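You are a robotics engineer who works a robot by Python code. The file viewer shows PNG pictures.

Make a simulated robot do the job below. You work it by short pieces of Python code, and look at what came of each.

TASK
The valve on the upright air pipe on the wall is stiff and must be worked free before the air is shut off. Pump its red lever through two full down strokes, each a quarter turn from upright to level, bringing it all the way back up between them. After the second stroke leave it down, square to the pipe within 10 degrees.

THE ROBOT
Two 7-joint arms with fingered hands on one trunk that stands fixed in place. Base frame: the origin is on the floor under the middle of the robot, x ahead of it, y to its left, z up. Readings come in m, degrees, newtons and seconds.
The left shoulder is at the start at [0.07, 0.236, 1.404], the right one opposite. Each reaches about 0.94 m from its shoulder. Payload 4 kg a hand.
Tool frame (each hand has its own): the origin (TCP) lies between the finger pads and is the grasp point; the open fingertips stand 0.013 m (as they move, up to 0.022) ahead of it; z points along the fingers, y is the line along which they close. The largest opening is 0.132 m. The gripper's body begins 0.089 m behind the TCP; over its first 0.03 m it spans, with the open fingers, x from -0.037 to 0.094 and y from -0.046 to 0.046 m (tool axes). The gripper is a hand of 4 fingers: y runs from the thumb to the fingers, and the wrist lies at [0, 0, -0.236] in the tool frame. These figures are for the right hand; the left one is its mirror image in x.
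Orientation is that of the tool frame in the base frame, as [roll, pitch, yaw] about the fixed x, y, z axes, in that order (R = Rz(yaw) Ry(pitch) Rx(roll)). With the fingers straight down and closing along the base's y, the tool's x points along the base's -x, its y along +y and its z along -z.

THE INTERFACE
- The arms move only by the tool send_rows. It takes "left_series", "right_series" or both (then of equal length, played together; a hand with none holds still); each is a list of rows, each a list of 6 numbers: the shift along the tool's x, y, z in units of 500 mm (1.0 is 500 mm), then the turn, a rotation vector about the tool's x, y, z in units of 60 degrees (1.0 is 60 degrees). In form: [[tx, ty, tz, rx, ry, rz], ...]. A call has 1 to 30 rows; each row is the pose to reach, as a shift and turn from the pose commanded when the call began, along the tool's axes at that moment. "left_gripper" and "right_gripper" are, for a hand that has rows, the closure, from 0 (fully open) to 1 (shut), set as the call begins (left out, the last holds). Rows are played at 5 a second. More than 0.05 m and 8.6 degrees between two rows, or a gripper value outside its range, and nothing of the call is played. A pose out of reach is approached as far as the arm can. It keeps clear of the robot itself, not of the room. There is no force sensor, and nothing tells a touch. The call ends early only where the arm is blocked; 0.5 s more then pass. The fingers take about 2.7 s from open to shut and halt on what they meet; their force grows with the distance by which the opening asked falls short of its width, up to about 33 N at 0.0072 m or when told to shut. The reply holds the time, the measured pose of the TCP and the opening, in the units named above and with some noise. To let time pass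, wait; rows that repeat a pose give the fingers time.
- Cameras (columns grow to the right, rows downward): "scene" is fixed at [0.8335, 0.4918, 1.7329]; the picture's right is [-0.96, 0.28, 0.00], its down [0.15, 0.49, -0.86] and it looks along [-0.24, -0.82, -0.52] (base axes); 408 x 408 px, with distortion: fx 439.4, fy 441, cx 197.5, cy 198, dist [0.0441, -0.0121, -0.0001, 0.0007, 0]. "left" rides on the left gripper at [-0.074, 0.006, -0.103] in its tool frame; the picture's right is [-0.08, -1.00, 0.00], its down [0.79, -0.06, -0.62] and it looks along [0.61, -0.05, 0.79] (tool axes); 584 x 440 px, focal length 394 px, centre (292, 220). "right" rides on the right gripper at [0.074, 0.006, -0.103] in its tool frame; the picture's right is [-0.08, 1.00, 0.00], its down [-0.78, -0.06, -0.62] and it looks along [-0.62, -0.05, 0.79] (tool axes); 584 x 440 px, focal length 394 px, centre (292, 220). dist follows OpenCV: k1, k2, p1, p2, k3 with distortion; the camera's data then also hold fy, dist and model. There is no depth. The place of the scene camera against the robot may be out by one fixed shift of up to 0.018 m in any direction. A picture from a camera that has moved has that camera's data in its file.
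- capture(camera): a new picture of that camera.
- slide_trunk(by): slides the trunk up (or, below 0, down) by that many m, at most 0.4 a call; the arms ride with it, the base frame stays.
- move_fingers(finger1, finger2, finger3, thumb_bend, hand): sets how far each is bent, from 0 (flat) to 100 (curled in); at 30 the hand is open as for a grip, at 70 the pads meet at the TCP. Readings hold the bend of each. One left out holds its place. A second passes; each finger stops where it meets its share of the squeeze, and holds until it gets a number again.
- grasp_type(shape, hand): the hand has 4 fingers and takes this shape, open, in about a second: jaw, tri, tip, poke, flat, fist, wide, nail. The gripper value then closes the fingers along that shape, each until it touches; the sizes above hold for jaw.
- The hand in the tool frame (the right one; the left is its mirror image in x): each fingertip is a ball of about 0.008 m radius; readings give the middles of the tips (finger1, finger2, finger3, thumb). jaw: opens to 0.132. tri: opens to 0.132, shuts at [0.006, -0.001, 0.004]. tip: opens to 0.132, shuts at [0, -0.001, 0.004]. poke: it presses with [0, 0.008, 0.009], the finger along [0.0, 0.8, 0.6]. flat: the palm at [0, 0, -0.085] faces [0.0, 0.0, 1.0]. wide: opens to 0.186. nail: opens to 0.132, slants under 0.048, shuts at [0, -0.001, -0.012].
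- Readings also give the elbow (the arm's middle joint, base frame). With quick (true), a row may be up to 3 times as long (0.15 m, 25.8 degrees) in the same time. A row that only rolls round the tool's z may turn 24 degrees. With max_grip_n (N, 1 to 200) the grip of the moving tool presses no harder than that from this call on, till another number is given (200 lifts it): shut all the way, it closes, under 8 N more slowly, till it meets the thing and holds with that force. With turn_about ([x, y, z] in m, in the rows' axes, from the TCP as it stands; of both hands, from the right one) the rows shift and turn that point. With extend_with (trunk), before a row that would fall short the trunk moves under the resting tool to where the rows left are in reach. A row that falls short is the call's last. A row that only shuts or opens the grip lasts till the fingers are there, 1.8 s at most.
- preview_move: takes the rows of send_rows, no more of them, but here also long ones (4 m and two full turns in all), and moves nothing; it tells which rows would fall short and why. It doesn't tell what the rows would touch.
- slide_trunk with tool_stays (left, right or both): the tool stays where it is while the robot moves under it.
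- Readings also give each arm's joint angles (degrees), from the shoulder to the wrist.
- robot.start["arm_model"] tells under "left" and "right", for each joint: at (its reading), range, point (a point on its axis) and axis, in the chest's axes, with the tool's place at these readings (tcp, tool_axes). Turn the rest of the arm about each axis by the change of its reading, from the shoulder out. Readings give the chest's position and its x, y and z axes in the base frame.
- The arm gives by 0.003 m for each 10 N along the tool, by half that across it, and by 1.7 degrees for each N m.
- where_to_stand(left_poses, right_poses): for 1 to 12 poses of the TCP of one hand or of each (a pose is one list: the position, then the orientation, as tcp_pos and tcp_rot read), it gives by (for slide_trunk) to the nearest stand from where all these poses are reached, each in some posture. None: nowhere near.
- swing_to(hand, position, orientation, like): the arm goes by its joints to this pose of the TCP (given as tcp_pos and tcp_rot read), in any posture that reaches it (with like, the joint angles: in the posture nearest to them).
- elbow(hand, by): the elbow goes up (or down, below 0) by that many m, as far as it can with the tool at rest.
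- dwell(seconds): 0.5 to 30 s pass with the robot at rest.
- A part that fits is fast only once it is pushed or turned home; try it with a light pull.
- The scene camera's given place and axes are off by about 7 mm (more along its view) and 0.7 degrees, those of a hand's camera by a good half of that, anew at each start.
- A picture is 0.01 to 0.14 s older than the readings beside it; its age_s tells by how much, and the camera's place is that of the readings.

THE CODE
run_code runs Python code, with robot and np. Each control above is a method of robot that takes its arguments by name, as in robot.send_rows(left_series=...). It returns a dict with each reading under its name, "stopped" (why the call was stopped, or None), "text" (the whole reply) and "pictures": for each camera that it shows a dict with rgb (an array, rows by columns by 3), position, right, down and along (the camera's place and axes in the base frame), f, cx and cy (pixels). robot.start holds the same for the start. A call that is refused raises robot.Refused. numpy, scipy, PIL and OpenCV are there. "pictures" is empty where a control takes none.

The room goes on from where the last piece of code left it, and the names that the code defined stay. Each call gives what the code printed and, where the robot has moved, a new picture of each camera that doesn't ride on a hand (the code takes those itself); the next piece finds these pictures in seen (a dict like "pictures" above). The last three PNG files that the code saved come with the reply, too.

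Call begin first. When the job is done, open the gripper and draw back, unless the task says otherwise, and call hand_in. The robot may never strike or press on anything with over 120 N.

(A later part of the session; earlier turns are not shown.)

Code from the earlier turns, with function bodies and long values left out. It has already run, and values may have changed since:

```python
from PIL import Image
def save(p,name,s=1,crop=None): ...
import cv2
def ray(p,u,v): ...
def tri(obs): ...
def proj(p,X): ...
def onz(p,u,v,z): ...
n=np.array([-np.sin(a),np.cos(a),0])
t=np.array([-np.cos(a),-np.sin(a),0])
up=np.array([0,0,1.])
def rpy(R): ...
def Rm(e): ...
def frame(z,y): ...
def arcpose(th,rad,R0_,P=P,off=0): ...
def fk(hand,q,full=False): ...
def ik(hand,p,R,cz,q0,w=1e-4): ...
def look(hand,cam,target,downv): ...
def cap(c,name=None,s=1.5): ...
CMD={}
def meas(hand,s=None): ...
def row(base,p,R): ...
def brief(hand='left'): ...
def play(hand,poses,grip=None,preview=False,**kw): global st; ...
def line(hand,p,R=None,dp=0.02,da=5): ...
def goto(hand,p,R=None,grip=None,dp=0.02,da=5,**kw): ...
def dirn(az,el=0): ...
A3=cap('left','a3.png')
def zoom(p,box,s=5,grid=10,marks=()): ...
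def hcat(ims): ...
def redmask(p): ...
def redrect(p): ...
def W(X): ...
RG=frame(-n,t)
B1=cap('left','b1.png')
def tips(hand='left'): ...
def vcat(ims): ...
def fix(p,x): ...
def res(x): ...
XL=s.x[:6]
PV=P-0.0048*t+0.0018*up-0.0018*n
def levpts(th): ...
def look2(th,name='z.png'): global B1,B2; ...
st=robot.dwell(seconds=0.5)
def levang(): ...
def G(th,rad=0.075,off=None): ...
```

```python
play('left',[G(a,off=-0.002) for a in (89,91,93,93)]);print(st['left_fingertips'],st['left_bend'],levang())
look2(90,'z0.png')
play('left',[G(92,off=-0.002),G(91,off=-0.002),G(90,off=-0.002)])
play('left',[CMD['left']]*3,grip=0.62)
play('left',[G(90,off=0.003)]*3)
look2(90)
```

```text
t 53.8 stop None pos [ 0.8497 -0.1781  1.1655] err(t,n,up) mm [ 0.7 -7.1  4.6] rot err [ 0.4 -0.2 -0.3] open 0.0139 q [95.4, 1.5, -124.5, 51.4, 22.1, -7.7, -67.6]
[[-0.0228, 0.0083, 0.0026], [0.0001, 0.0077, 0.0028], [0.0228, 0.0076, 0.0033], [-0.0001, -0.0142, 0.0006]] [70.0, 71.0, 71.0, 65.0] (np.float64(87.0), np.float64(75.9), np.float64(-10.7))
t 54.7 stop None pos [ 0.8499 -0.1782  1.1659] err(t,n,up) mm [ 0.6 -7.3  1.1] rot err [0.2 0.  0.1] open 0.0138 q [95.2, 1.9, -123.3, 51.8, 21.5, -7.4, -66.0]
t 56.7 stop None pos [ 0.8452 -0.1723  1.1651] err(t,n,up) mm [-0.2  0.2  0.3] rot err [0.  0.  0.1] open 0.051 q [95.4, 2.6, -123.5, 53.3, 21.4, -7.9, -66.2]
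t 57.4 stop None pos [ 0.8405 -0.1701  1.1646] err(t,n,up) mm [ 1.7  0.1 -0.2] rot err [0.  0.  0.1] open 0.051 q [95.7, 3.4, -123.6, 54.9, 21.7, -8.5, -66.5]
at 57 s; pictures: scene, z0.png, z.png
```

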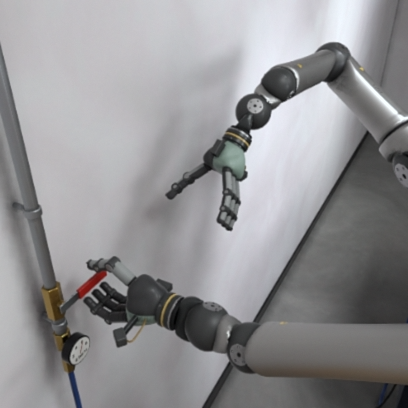

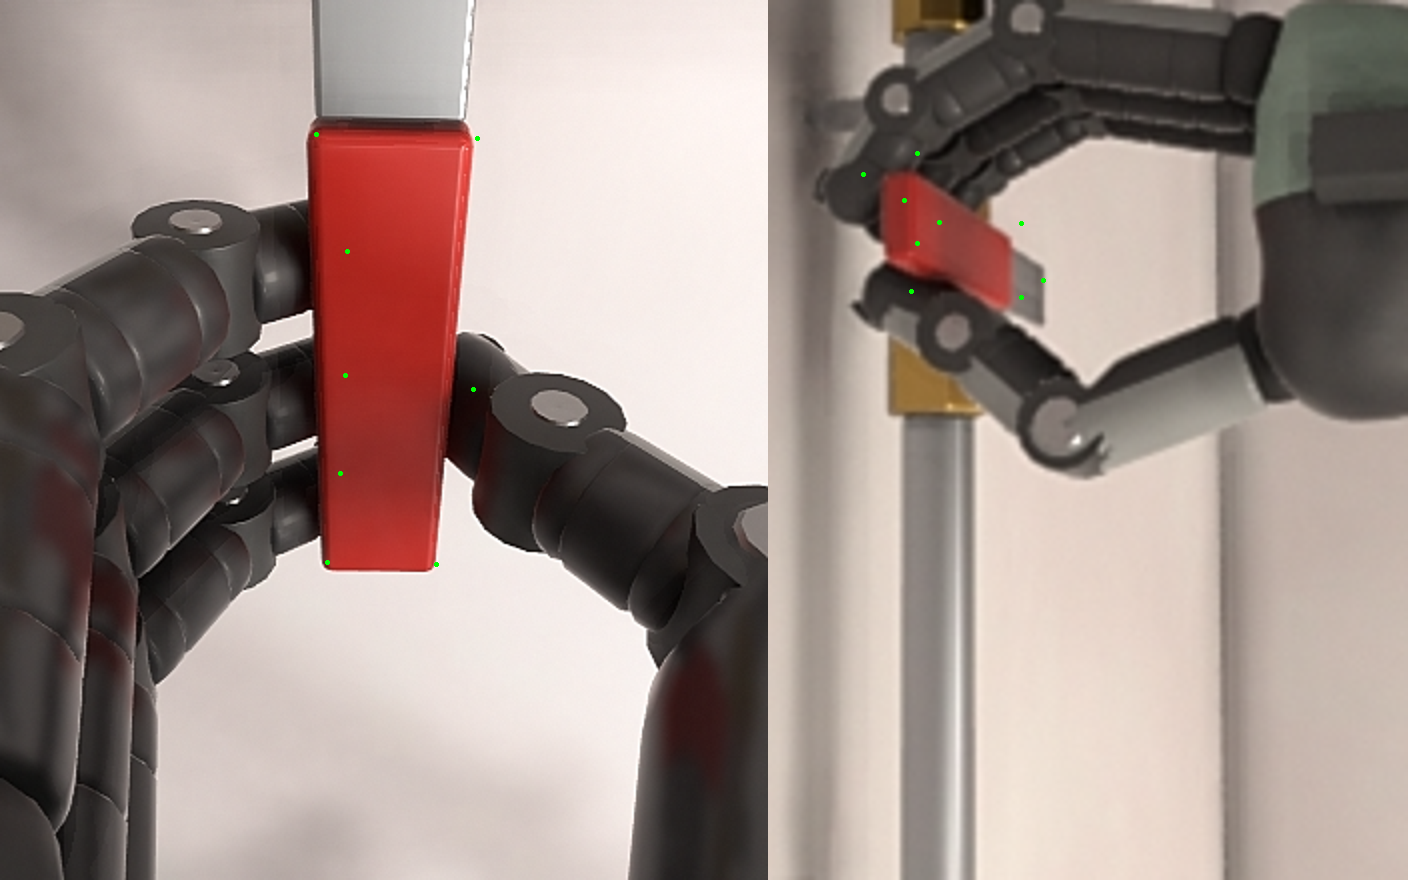

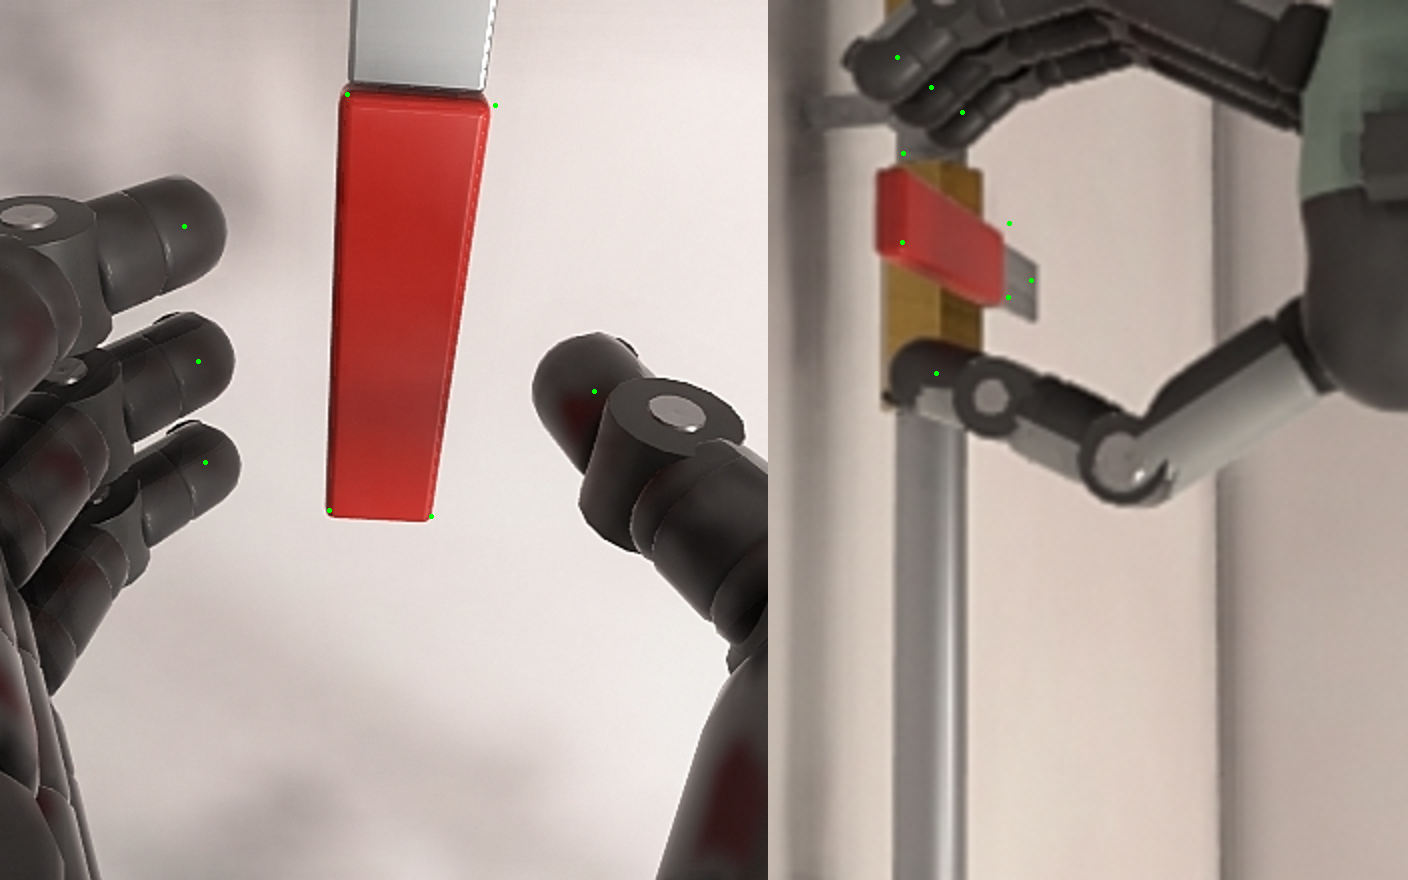

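```python
def imgang(p):
    m=redmask(p);k,lab,stt,_=cv2.connectedComponentsWithStats(m);i=1+np.argmax(stt[1:,4]);ys,xs=np.nonzero(lab==i)
    c=cv2.convexHull(np.c_[xs,ys].astype(np.int32))[:,0];Q=[]
    for u,v in c:
        o,d=ray(p,u,v);X=o+d*((PV+0.0032*n-o)@n)/(d@n);Q.append([(X-PV)@t,(X-PV)@up])
    Q=np.array(Q,np.float32)*1000;(cx,cy),(w,h),a_=cv2.minAreaRect(Q);b=cv2.boxPoints(((cx,cy),(w,h),a_))
    e=max((b[1]-b[0],b[2]-b[1]),key=np.linalg.norm);e=e*np.sign(e@[cx,cy])
    return 'edge %.1f centre %.1f r %.1f size %.1f x %.1f'%(np.degrees(np.arctan2(*e)),np.degrees(np.arctan2(cx,cy)),np.hypot(cx,cy),max(w,h),min(w,h))
print('start',imgang(fix(A3,XL)),'| now',imgang(B1))
def G(th,rad=0.075,off=None):
    if off is None: off=0.0033-0.0008*np.sin(np.radians(th))
    return arcpose(th,rad,RG,PV,off)
play('left',[G(90)]*6,grip=0.89);print(st['left_fingertips'],st['left_bend'],levang())
play('left',[G(a) for a in(91.5,93,94,94,94)]);print(st['left_fingertips'],st['left_bend'],levang())
look2(90,'z0.png');print(imgang(B1))
play('left',[G(a) for a in list(np.arange(91,44,-3))+[46]]);print(st['left_fingertips'],st['left_bend'],levang())
look2(levang()[0]);print(imgang(B1))
```

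```text
start edge -0.2 centre -0.4 r 67.6 size 75.6 x 20.1 | now edge 89.7 centre 90.4 r 68.5 size 77.9 x 20.2
t 60.1 stop None pos [ 0.8421 -0.1699  1.1652] err(t,n,up) mm [ 0.4 -0.4  0.4] rot err [0.  0.  0.1] open 0.019 q [95.6, 3.2, -123.5, 54.3, 21.5, -8.2, -66.4]
[[-0.0229, 0.0155, 0.0048], [0.0001, 0.0153, 0.0051], [0.0233, 0.0159, 0.0046], [-0.0003, -0.0173, 0.0026]] [66.0, 66.0, 66.0, 64.0] (np.float64(88.9), np.float64(75.3), np.float64(-1.7))
t 61.5 stop None pos [ 0.8421 -0.1702  1.1644] err(t,n,up) mm [ 0.8 -0.6  4.8] rot err [ 0.2 -0.3 -0.2] open 0.0183 q [95.8, 2.7, -125.0, 53.9, 22.5, -8.8, -69.1]
[[-0.0231, 0.0159, 0.0044], [0.0001, 0.0153, 0.0051], [0.0233, 0.0139, 0.0042], [0.0002, -0.0178, 0.0034]] [65.0, 66.0, 67.0, 64.0] (np.float64(89.4), np.float64(75.8), np.float64(-2.4))
edge 89.3 centre 89.7 r 67.3 size 78.5 x 20.5
t 65.1 stop None pos [ 0.8573 -0.1558  1.2174] err(t,n,up) mm [ 0.7 -1.1  0.5] rot err [-0.4  0.1  0.1] open 0.0183 q [92.3, 7.7, -102.7, 54.1, 8.7, -0.6, -36.9]
[[-0.0231, 0.0159, 0.0044], [-0.0002, 0.0169, 0.005], [0.023, 0.0182, 0.0045], [-0.0005, -0.0152, 0.0015]] [65.0, 64.0, 64.0, 65.0] (np.float64(46.8), np.float64(75.5), np.float64(-1.6))
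edge 47.2 centre 47.2 r 68.2 size 77.3 x 19.9
at 65 s; pictures: scene, z0.png, z.png
```

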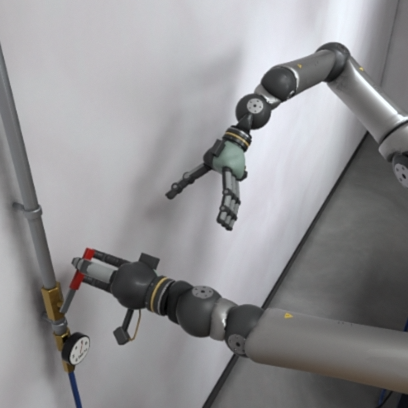

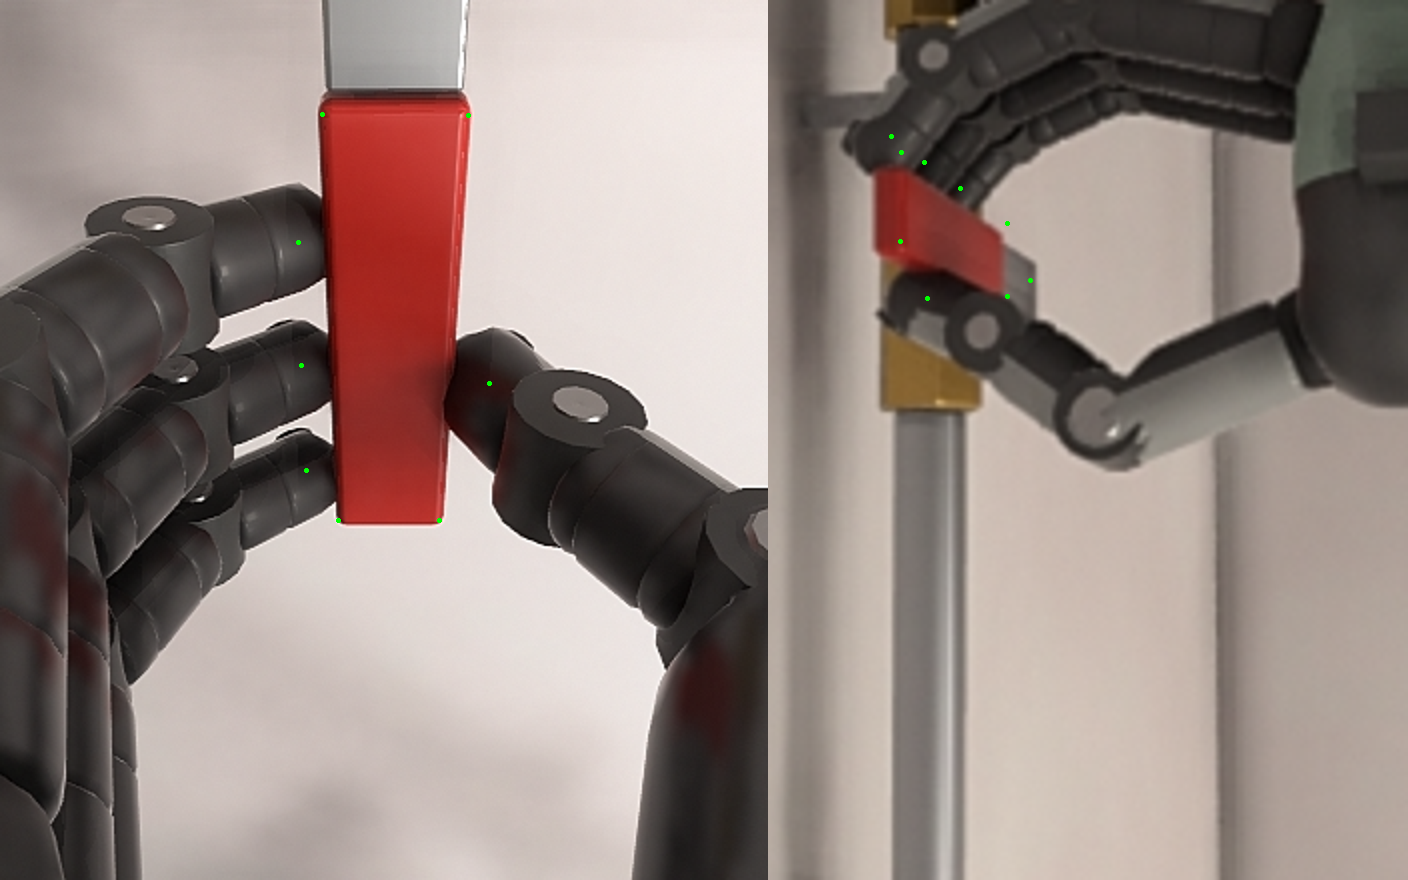

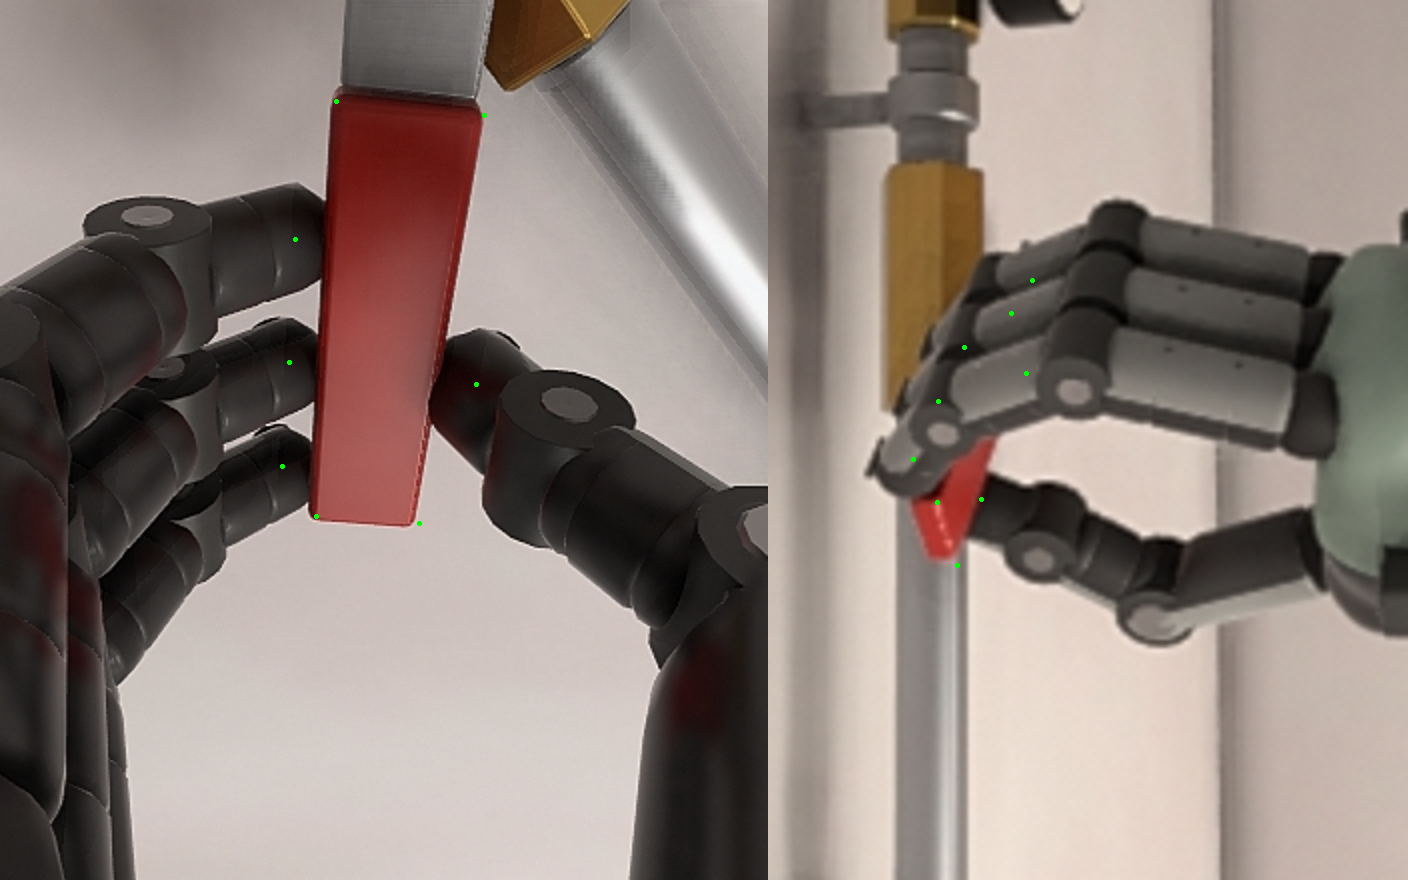

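```python
play('left',[G(a) for a in list(np.arange(43,0,-3))+[-1,-2,-2.5,-2.5,-2.5]]);print(st['left_fingertips'],st['left_bend'],levang())
look2(0);print(imgang(B1))
```

```text
t 69.2 stop None pos [ 0.8973 -0.1162  1.2415] err(t,n,up) mm [ 1.6 -1.1  1.8] rot err [-0.4 -0.1  0.3] open 0.0183 q [86.8, 5.8, -81.3, 41.4, -4.5, 10.7, -6.4]
[[-0.0231, 0.0159, 0.0044], [-0.0008, 0.0174, 0.0058], [0.023, 0.0182, 0.0045], [-0.0005, -0.0152, 0.0015]] [65.0, 64.0, 64.0, 65.0] (np.float64(-0.4), np.float64(76.1), np.float64(-1.4))
edge 0.7 centre 2.0 r 67.5 size 76.7 x 20.3
at 69 s; pictures: scene, z.png
```

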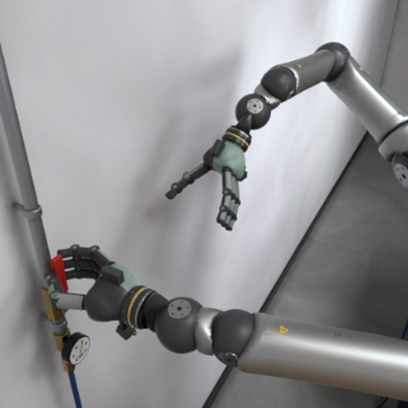

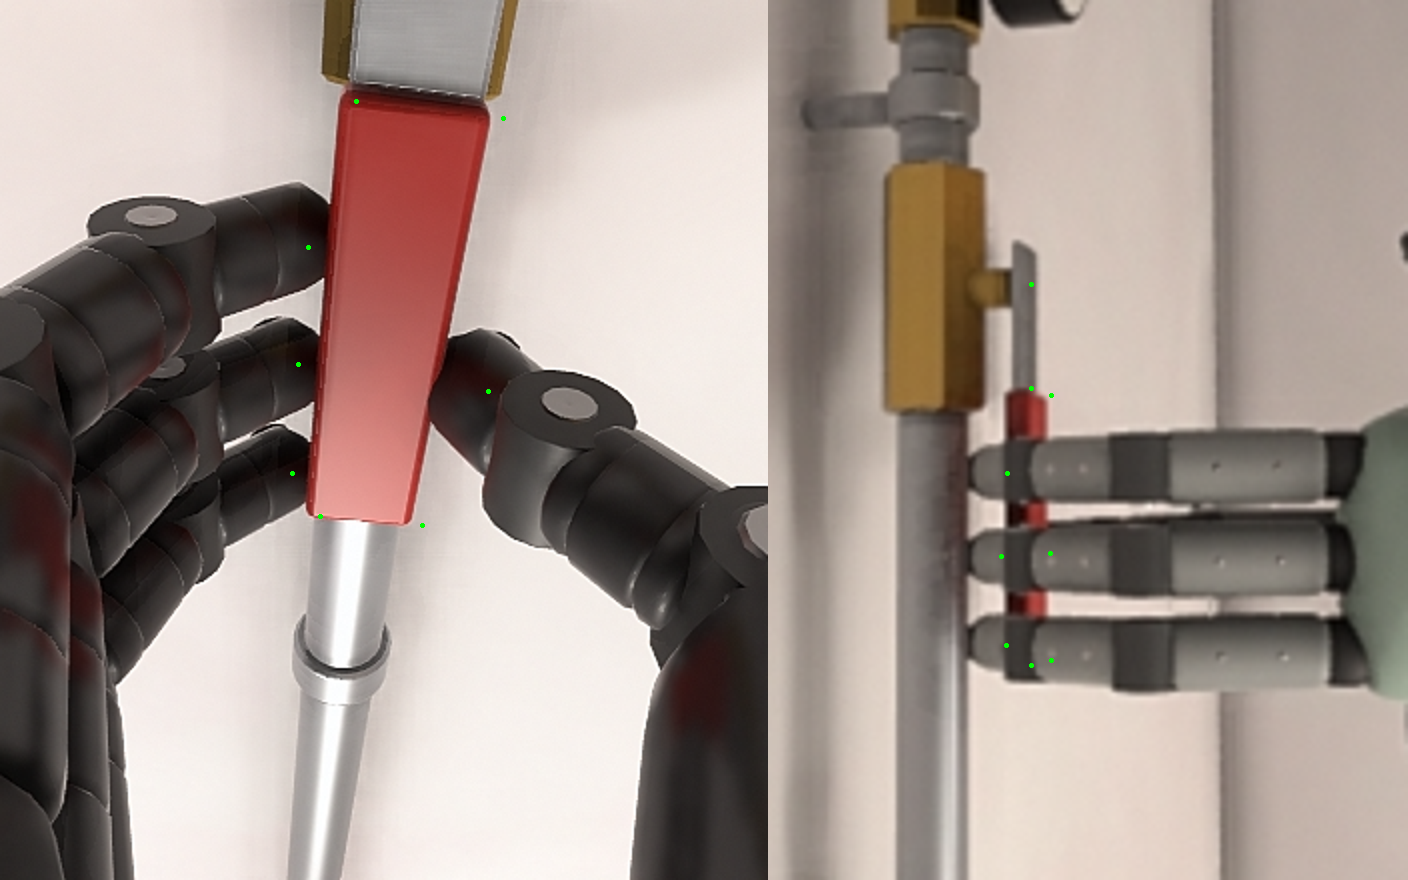

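```python
play('left',[G(a) for a in(-3.3,-4,-4,-4)]);print(st['left_fingertips'],st['left_bend'],levang())
look2(0,'z0.png');print(imgang(B1))
play('left',[G(a) for a in list(np.arange(-2,50,3))+[49]]);print(st['left_fingertips'],st['left_bend'],levang())
look2(levang()[0]+1);print(imgang(B1))
```

```text
t 70.3 stop None pos [ 0.897  -0.1158  1.2402] err(t,n,up) mm [ 3.5 -0.6  0.6] rot err [-0.5 -0.   0.3] open 0.0183 q [86.6, 5.5, -80.6, 40.8, -4.8, 10.9, -5.6]
[[-0.0231, 0.0159, 0.0044], [-0.0008, 0.0174, 0.0058], [0.023, 0.0182, 0.0045], [-0.0005, -0.0152, 0.0015]] [65.0, 64.0, 64.0, 65.0] (np.float64(-0.4), np.float64(74.8), np.float64(-0.9))
edge -0.1 centre 0.0 r 68.7 size 78.3 x 20.7
t 74.3 stop None pos [ 0.857  -0.1541  1.2196] err(t,n,up) mm [-2.9  0.4  5.6] rot err [ 0.3 -0.  -0.5] open 0.0183 q [92.0, 7.7, -102.8, 54.1, 9.3, -1.2, -39.6]
[[-0.0235, 0.0162, 0.0058], [-0.0001, 0.0152, 0.0045], [0.0229, 0.0142, 0.0045], [0.0002, -0.0172, 0.003]] [65.0, 66.0, 67.0, 64.0] (np.float64(43.7), np.float64(76.8), np.float64(-0.7))
edge 43.9 centre 43.4 r 67.8 size 77.6 x 20.1
at 74 s; pictures: scene, z0.png, z.png
```

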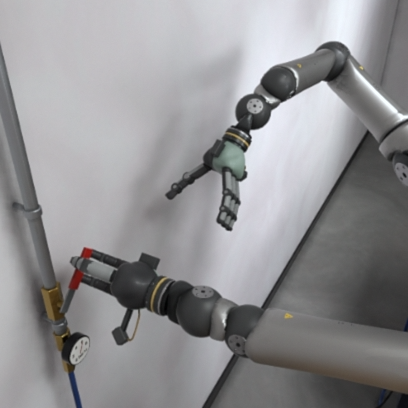

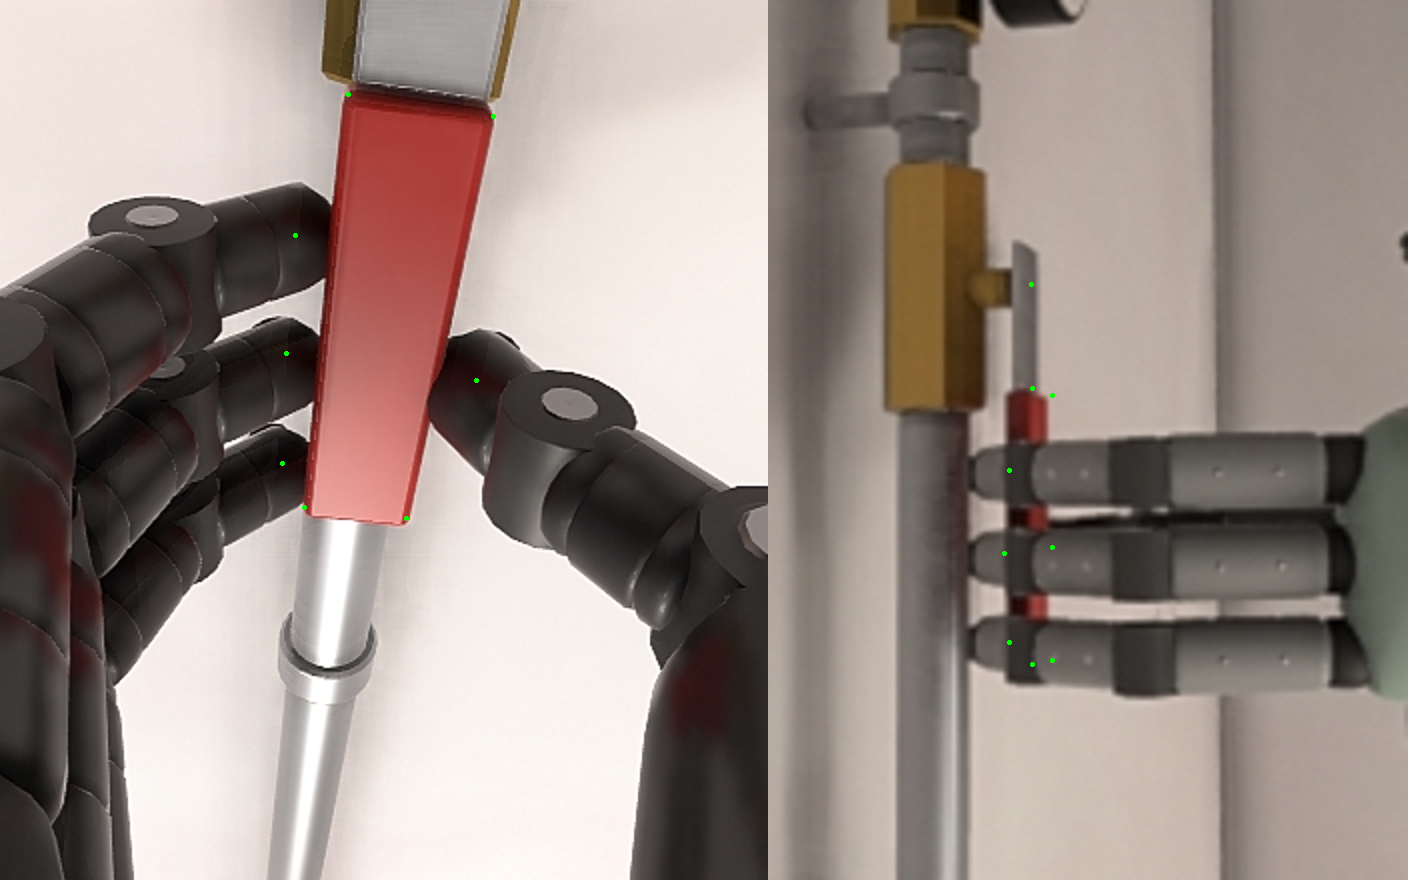

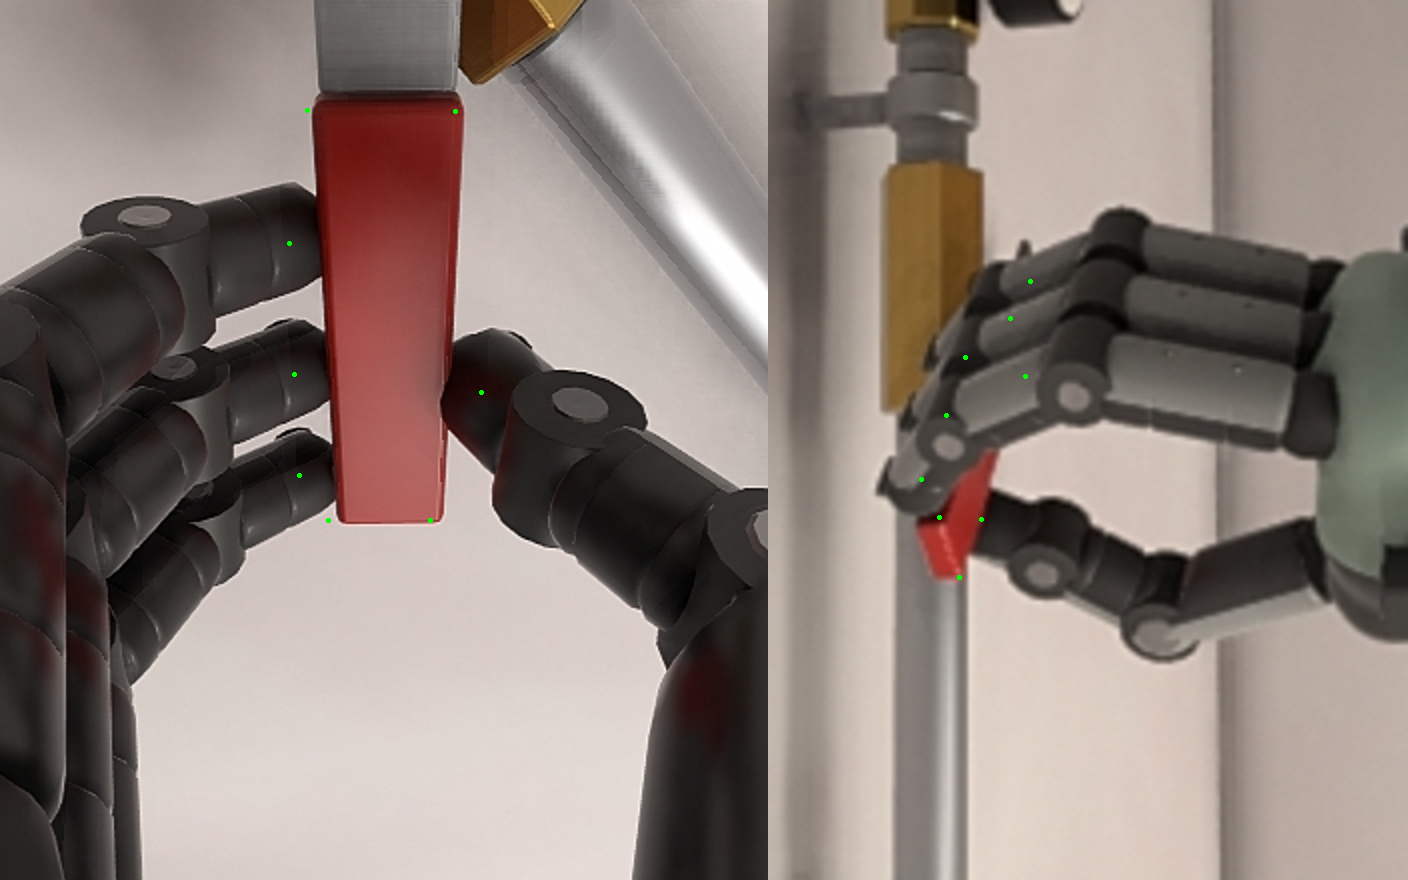

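```python
play('left',[G(a) for a in list(np.arange(52,92,3))+[92.5,94,94,94]]);print(st['left_fingertips'],st['left_bend'],levang())
look2(90);print(imgang(B1))
```

```text
t 77.9 stop None pos [ 0.8423 -0.1699  1.1663] err(t,n,up) mm [ 0.4 -0.5  6.7] rot err [ 0.1 -0.  -0.6] open 0.0183 q [94.9, 3.3, -122.9, 54.0, 21.7, -7.8, -70.6]
[[-0.0235, 0.0162, 0.0058], [0.0005, 0.0159, 0.0053], [0.0227, 0.0141, 0.0047], [0.0002, -0.0172, 0.003]] [65.0, 66.0, 66.0, 64.0] (np.float64(88.4), np.float64(75.7), np.float64(-2.2))
edge 88.6 centre 89.5 r 67.0 size 77.3 x 20.1
at 78 s; pictures: scene, z.png
```

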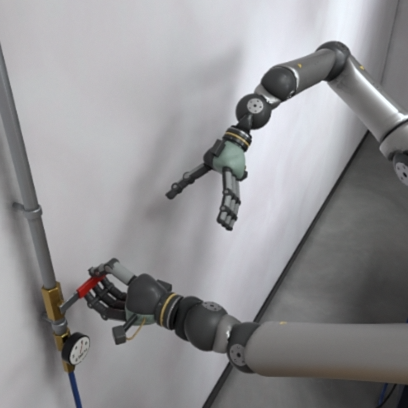

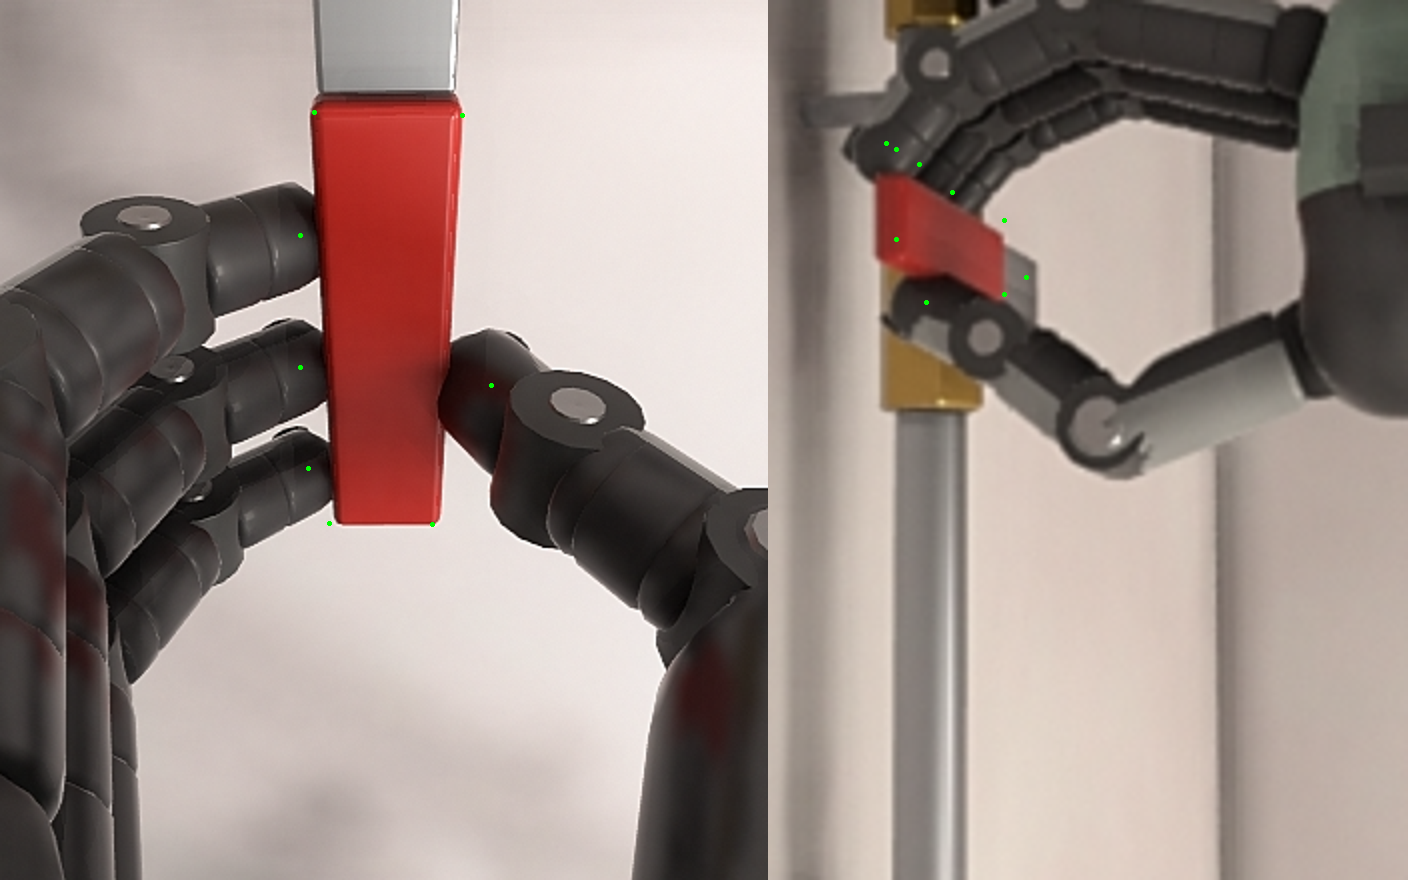

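```python
play('left',[G(a) for a in(95,95,95)]);print(imgang(fix(cap('left'),XL)))
play('left',[G(a) for a in(93.5,92,91.5)])
play('left',[CMD['left']]*3,grip=0.55)
goto('left',*G(90,off=0.09),dp=0.012)
pp,RR=look('left',PV+0.03*t+0.32*n,PV+0.03*t-0.02*up,up)
goto('left',*G(90,off=0.16),grip=0.0)
sq=line('left',pp,RR,da=6);txt=play('left',sq,preview=True);print(txt,min(((a+b@np.array(x)-PV)@n) for a,b in sq for x in st['left_fingertips']))
if txt.startswith('every'): play('left',sq)
st=robot.dwell(seconds=3)
F=fix(cap('left'),XL);print(imgang(F))
Image.fromarray(F['rgb'][::-1,::-1]).resize((876,660)).save('z.png');cap('right','r.png');
```

```text
t 78.6 stop None pos [ 0.8425 -0.1681  1.1646] err(t,n,up) mm [-0.9  0.6  6.3] rot err [ 0.1 -0.  -0.6] open 0.0184 q [95.0, 3.2, -123.4, 53.9, 22.0, -7.9, -71.3]
edge 89.6 centre 89.8 r 69.5 size 78.6 x 20.5
t 79.4 stop None pos [ 0.843  -0.1684  1.1643] err(t,n,up) mm [-1.3  0.1  1.5] rot err [ 0.   0.1 -0. ] open 0.0184 q [94.7, 3.6, -122.1, 54.3, 21.3, -7.5, -69.5]
t 81.4 stop None pos [ 0.8418 -0.1694  1.1629] err(t,n,up) mm [0.3 0.2 0.1] rot err [0.1 0.1 0.3] open 0.0586 q [94.6, 3.7, -122.2, 54.4, 21.5, -7.7, -69.8]
t 83.6 stop None pos [ 0.7821 -0.1068  1.1634] err(t,n,up) mm [-0.4 -0.8 -1.4] rot err [ 0.3 -0.2  0.2] open 0.0586 q [100.2, 19.0, -123.4, 80.7, 24.4, -16.4, -75.6]
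t 85.0 stop None pos [ 0.7314 -0.057   1.1645] err(t,n,up) mm [ 1.3  0.2 -0.3] rot err [0.  0.  0.2] open 0.1262 q [101.3, 30.5, -123.0, 96.2, 25.9, -18.4, -83.1]
every row is in reach
left fingertips at the last pose, as now bent (base frame): [[0.681, -0.039, 1.126], [0.689, -0.052, 1.143], [0.699, -0.063, 1.16], [0.799, 0.044, 1.152]] 0.15437654590319655
t 88.7 stop None pos [ 0.7436 -0.0012  1.1517] err(t,n,up) mm [-0.6 -1.3  1.4] rot err [-0.   0.1  0.1] open 0.131 q [106.8, 28.3, -97.3, 82.2, -44.5, 4.8, 10.7]
edge 90.1 centre 89.2 r 67.4 size 75.0 x 19.5
at 92 s; pictures: scene, z.png, r.png
```

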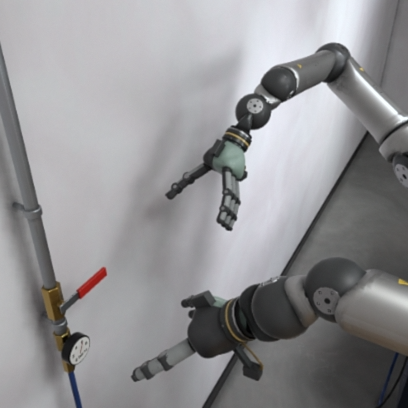

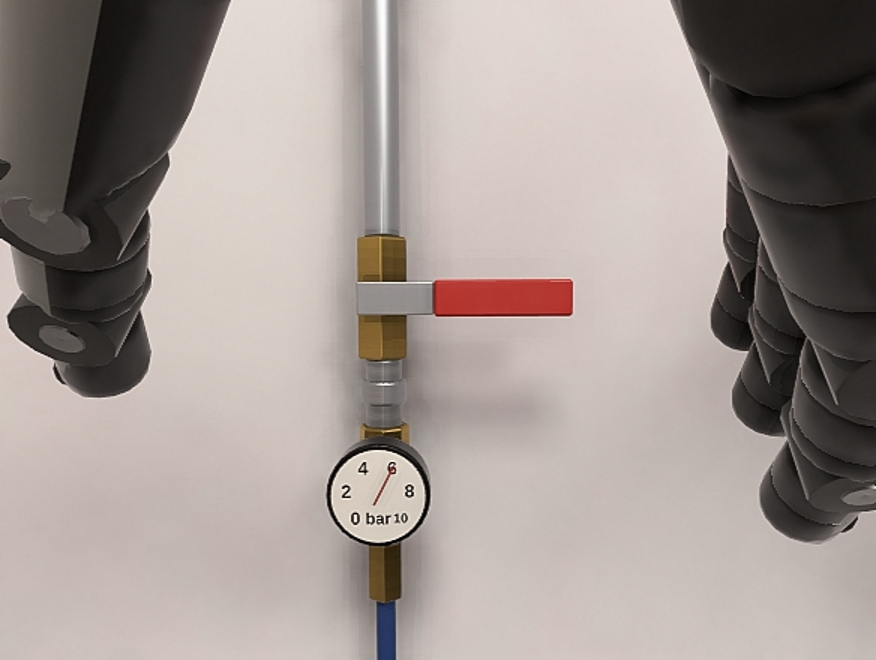

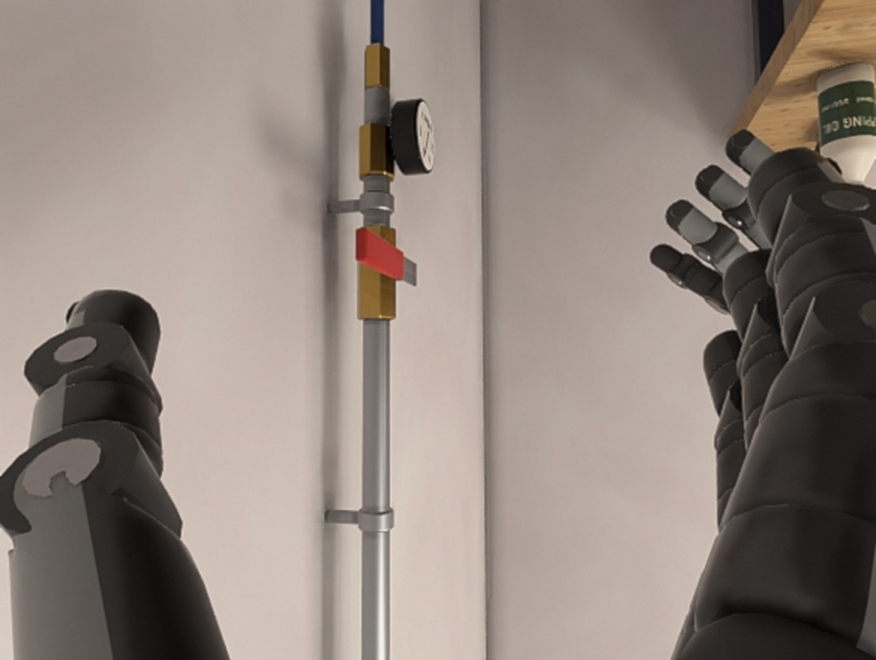

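Request:
hand_in()

```text
Handed in.
```

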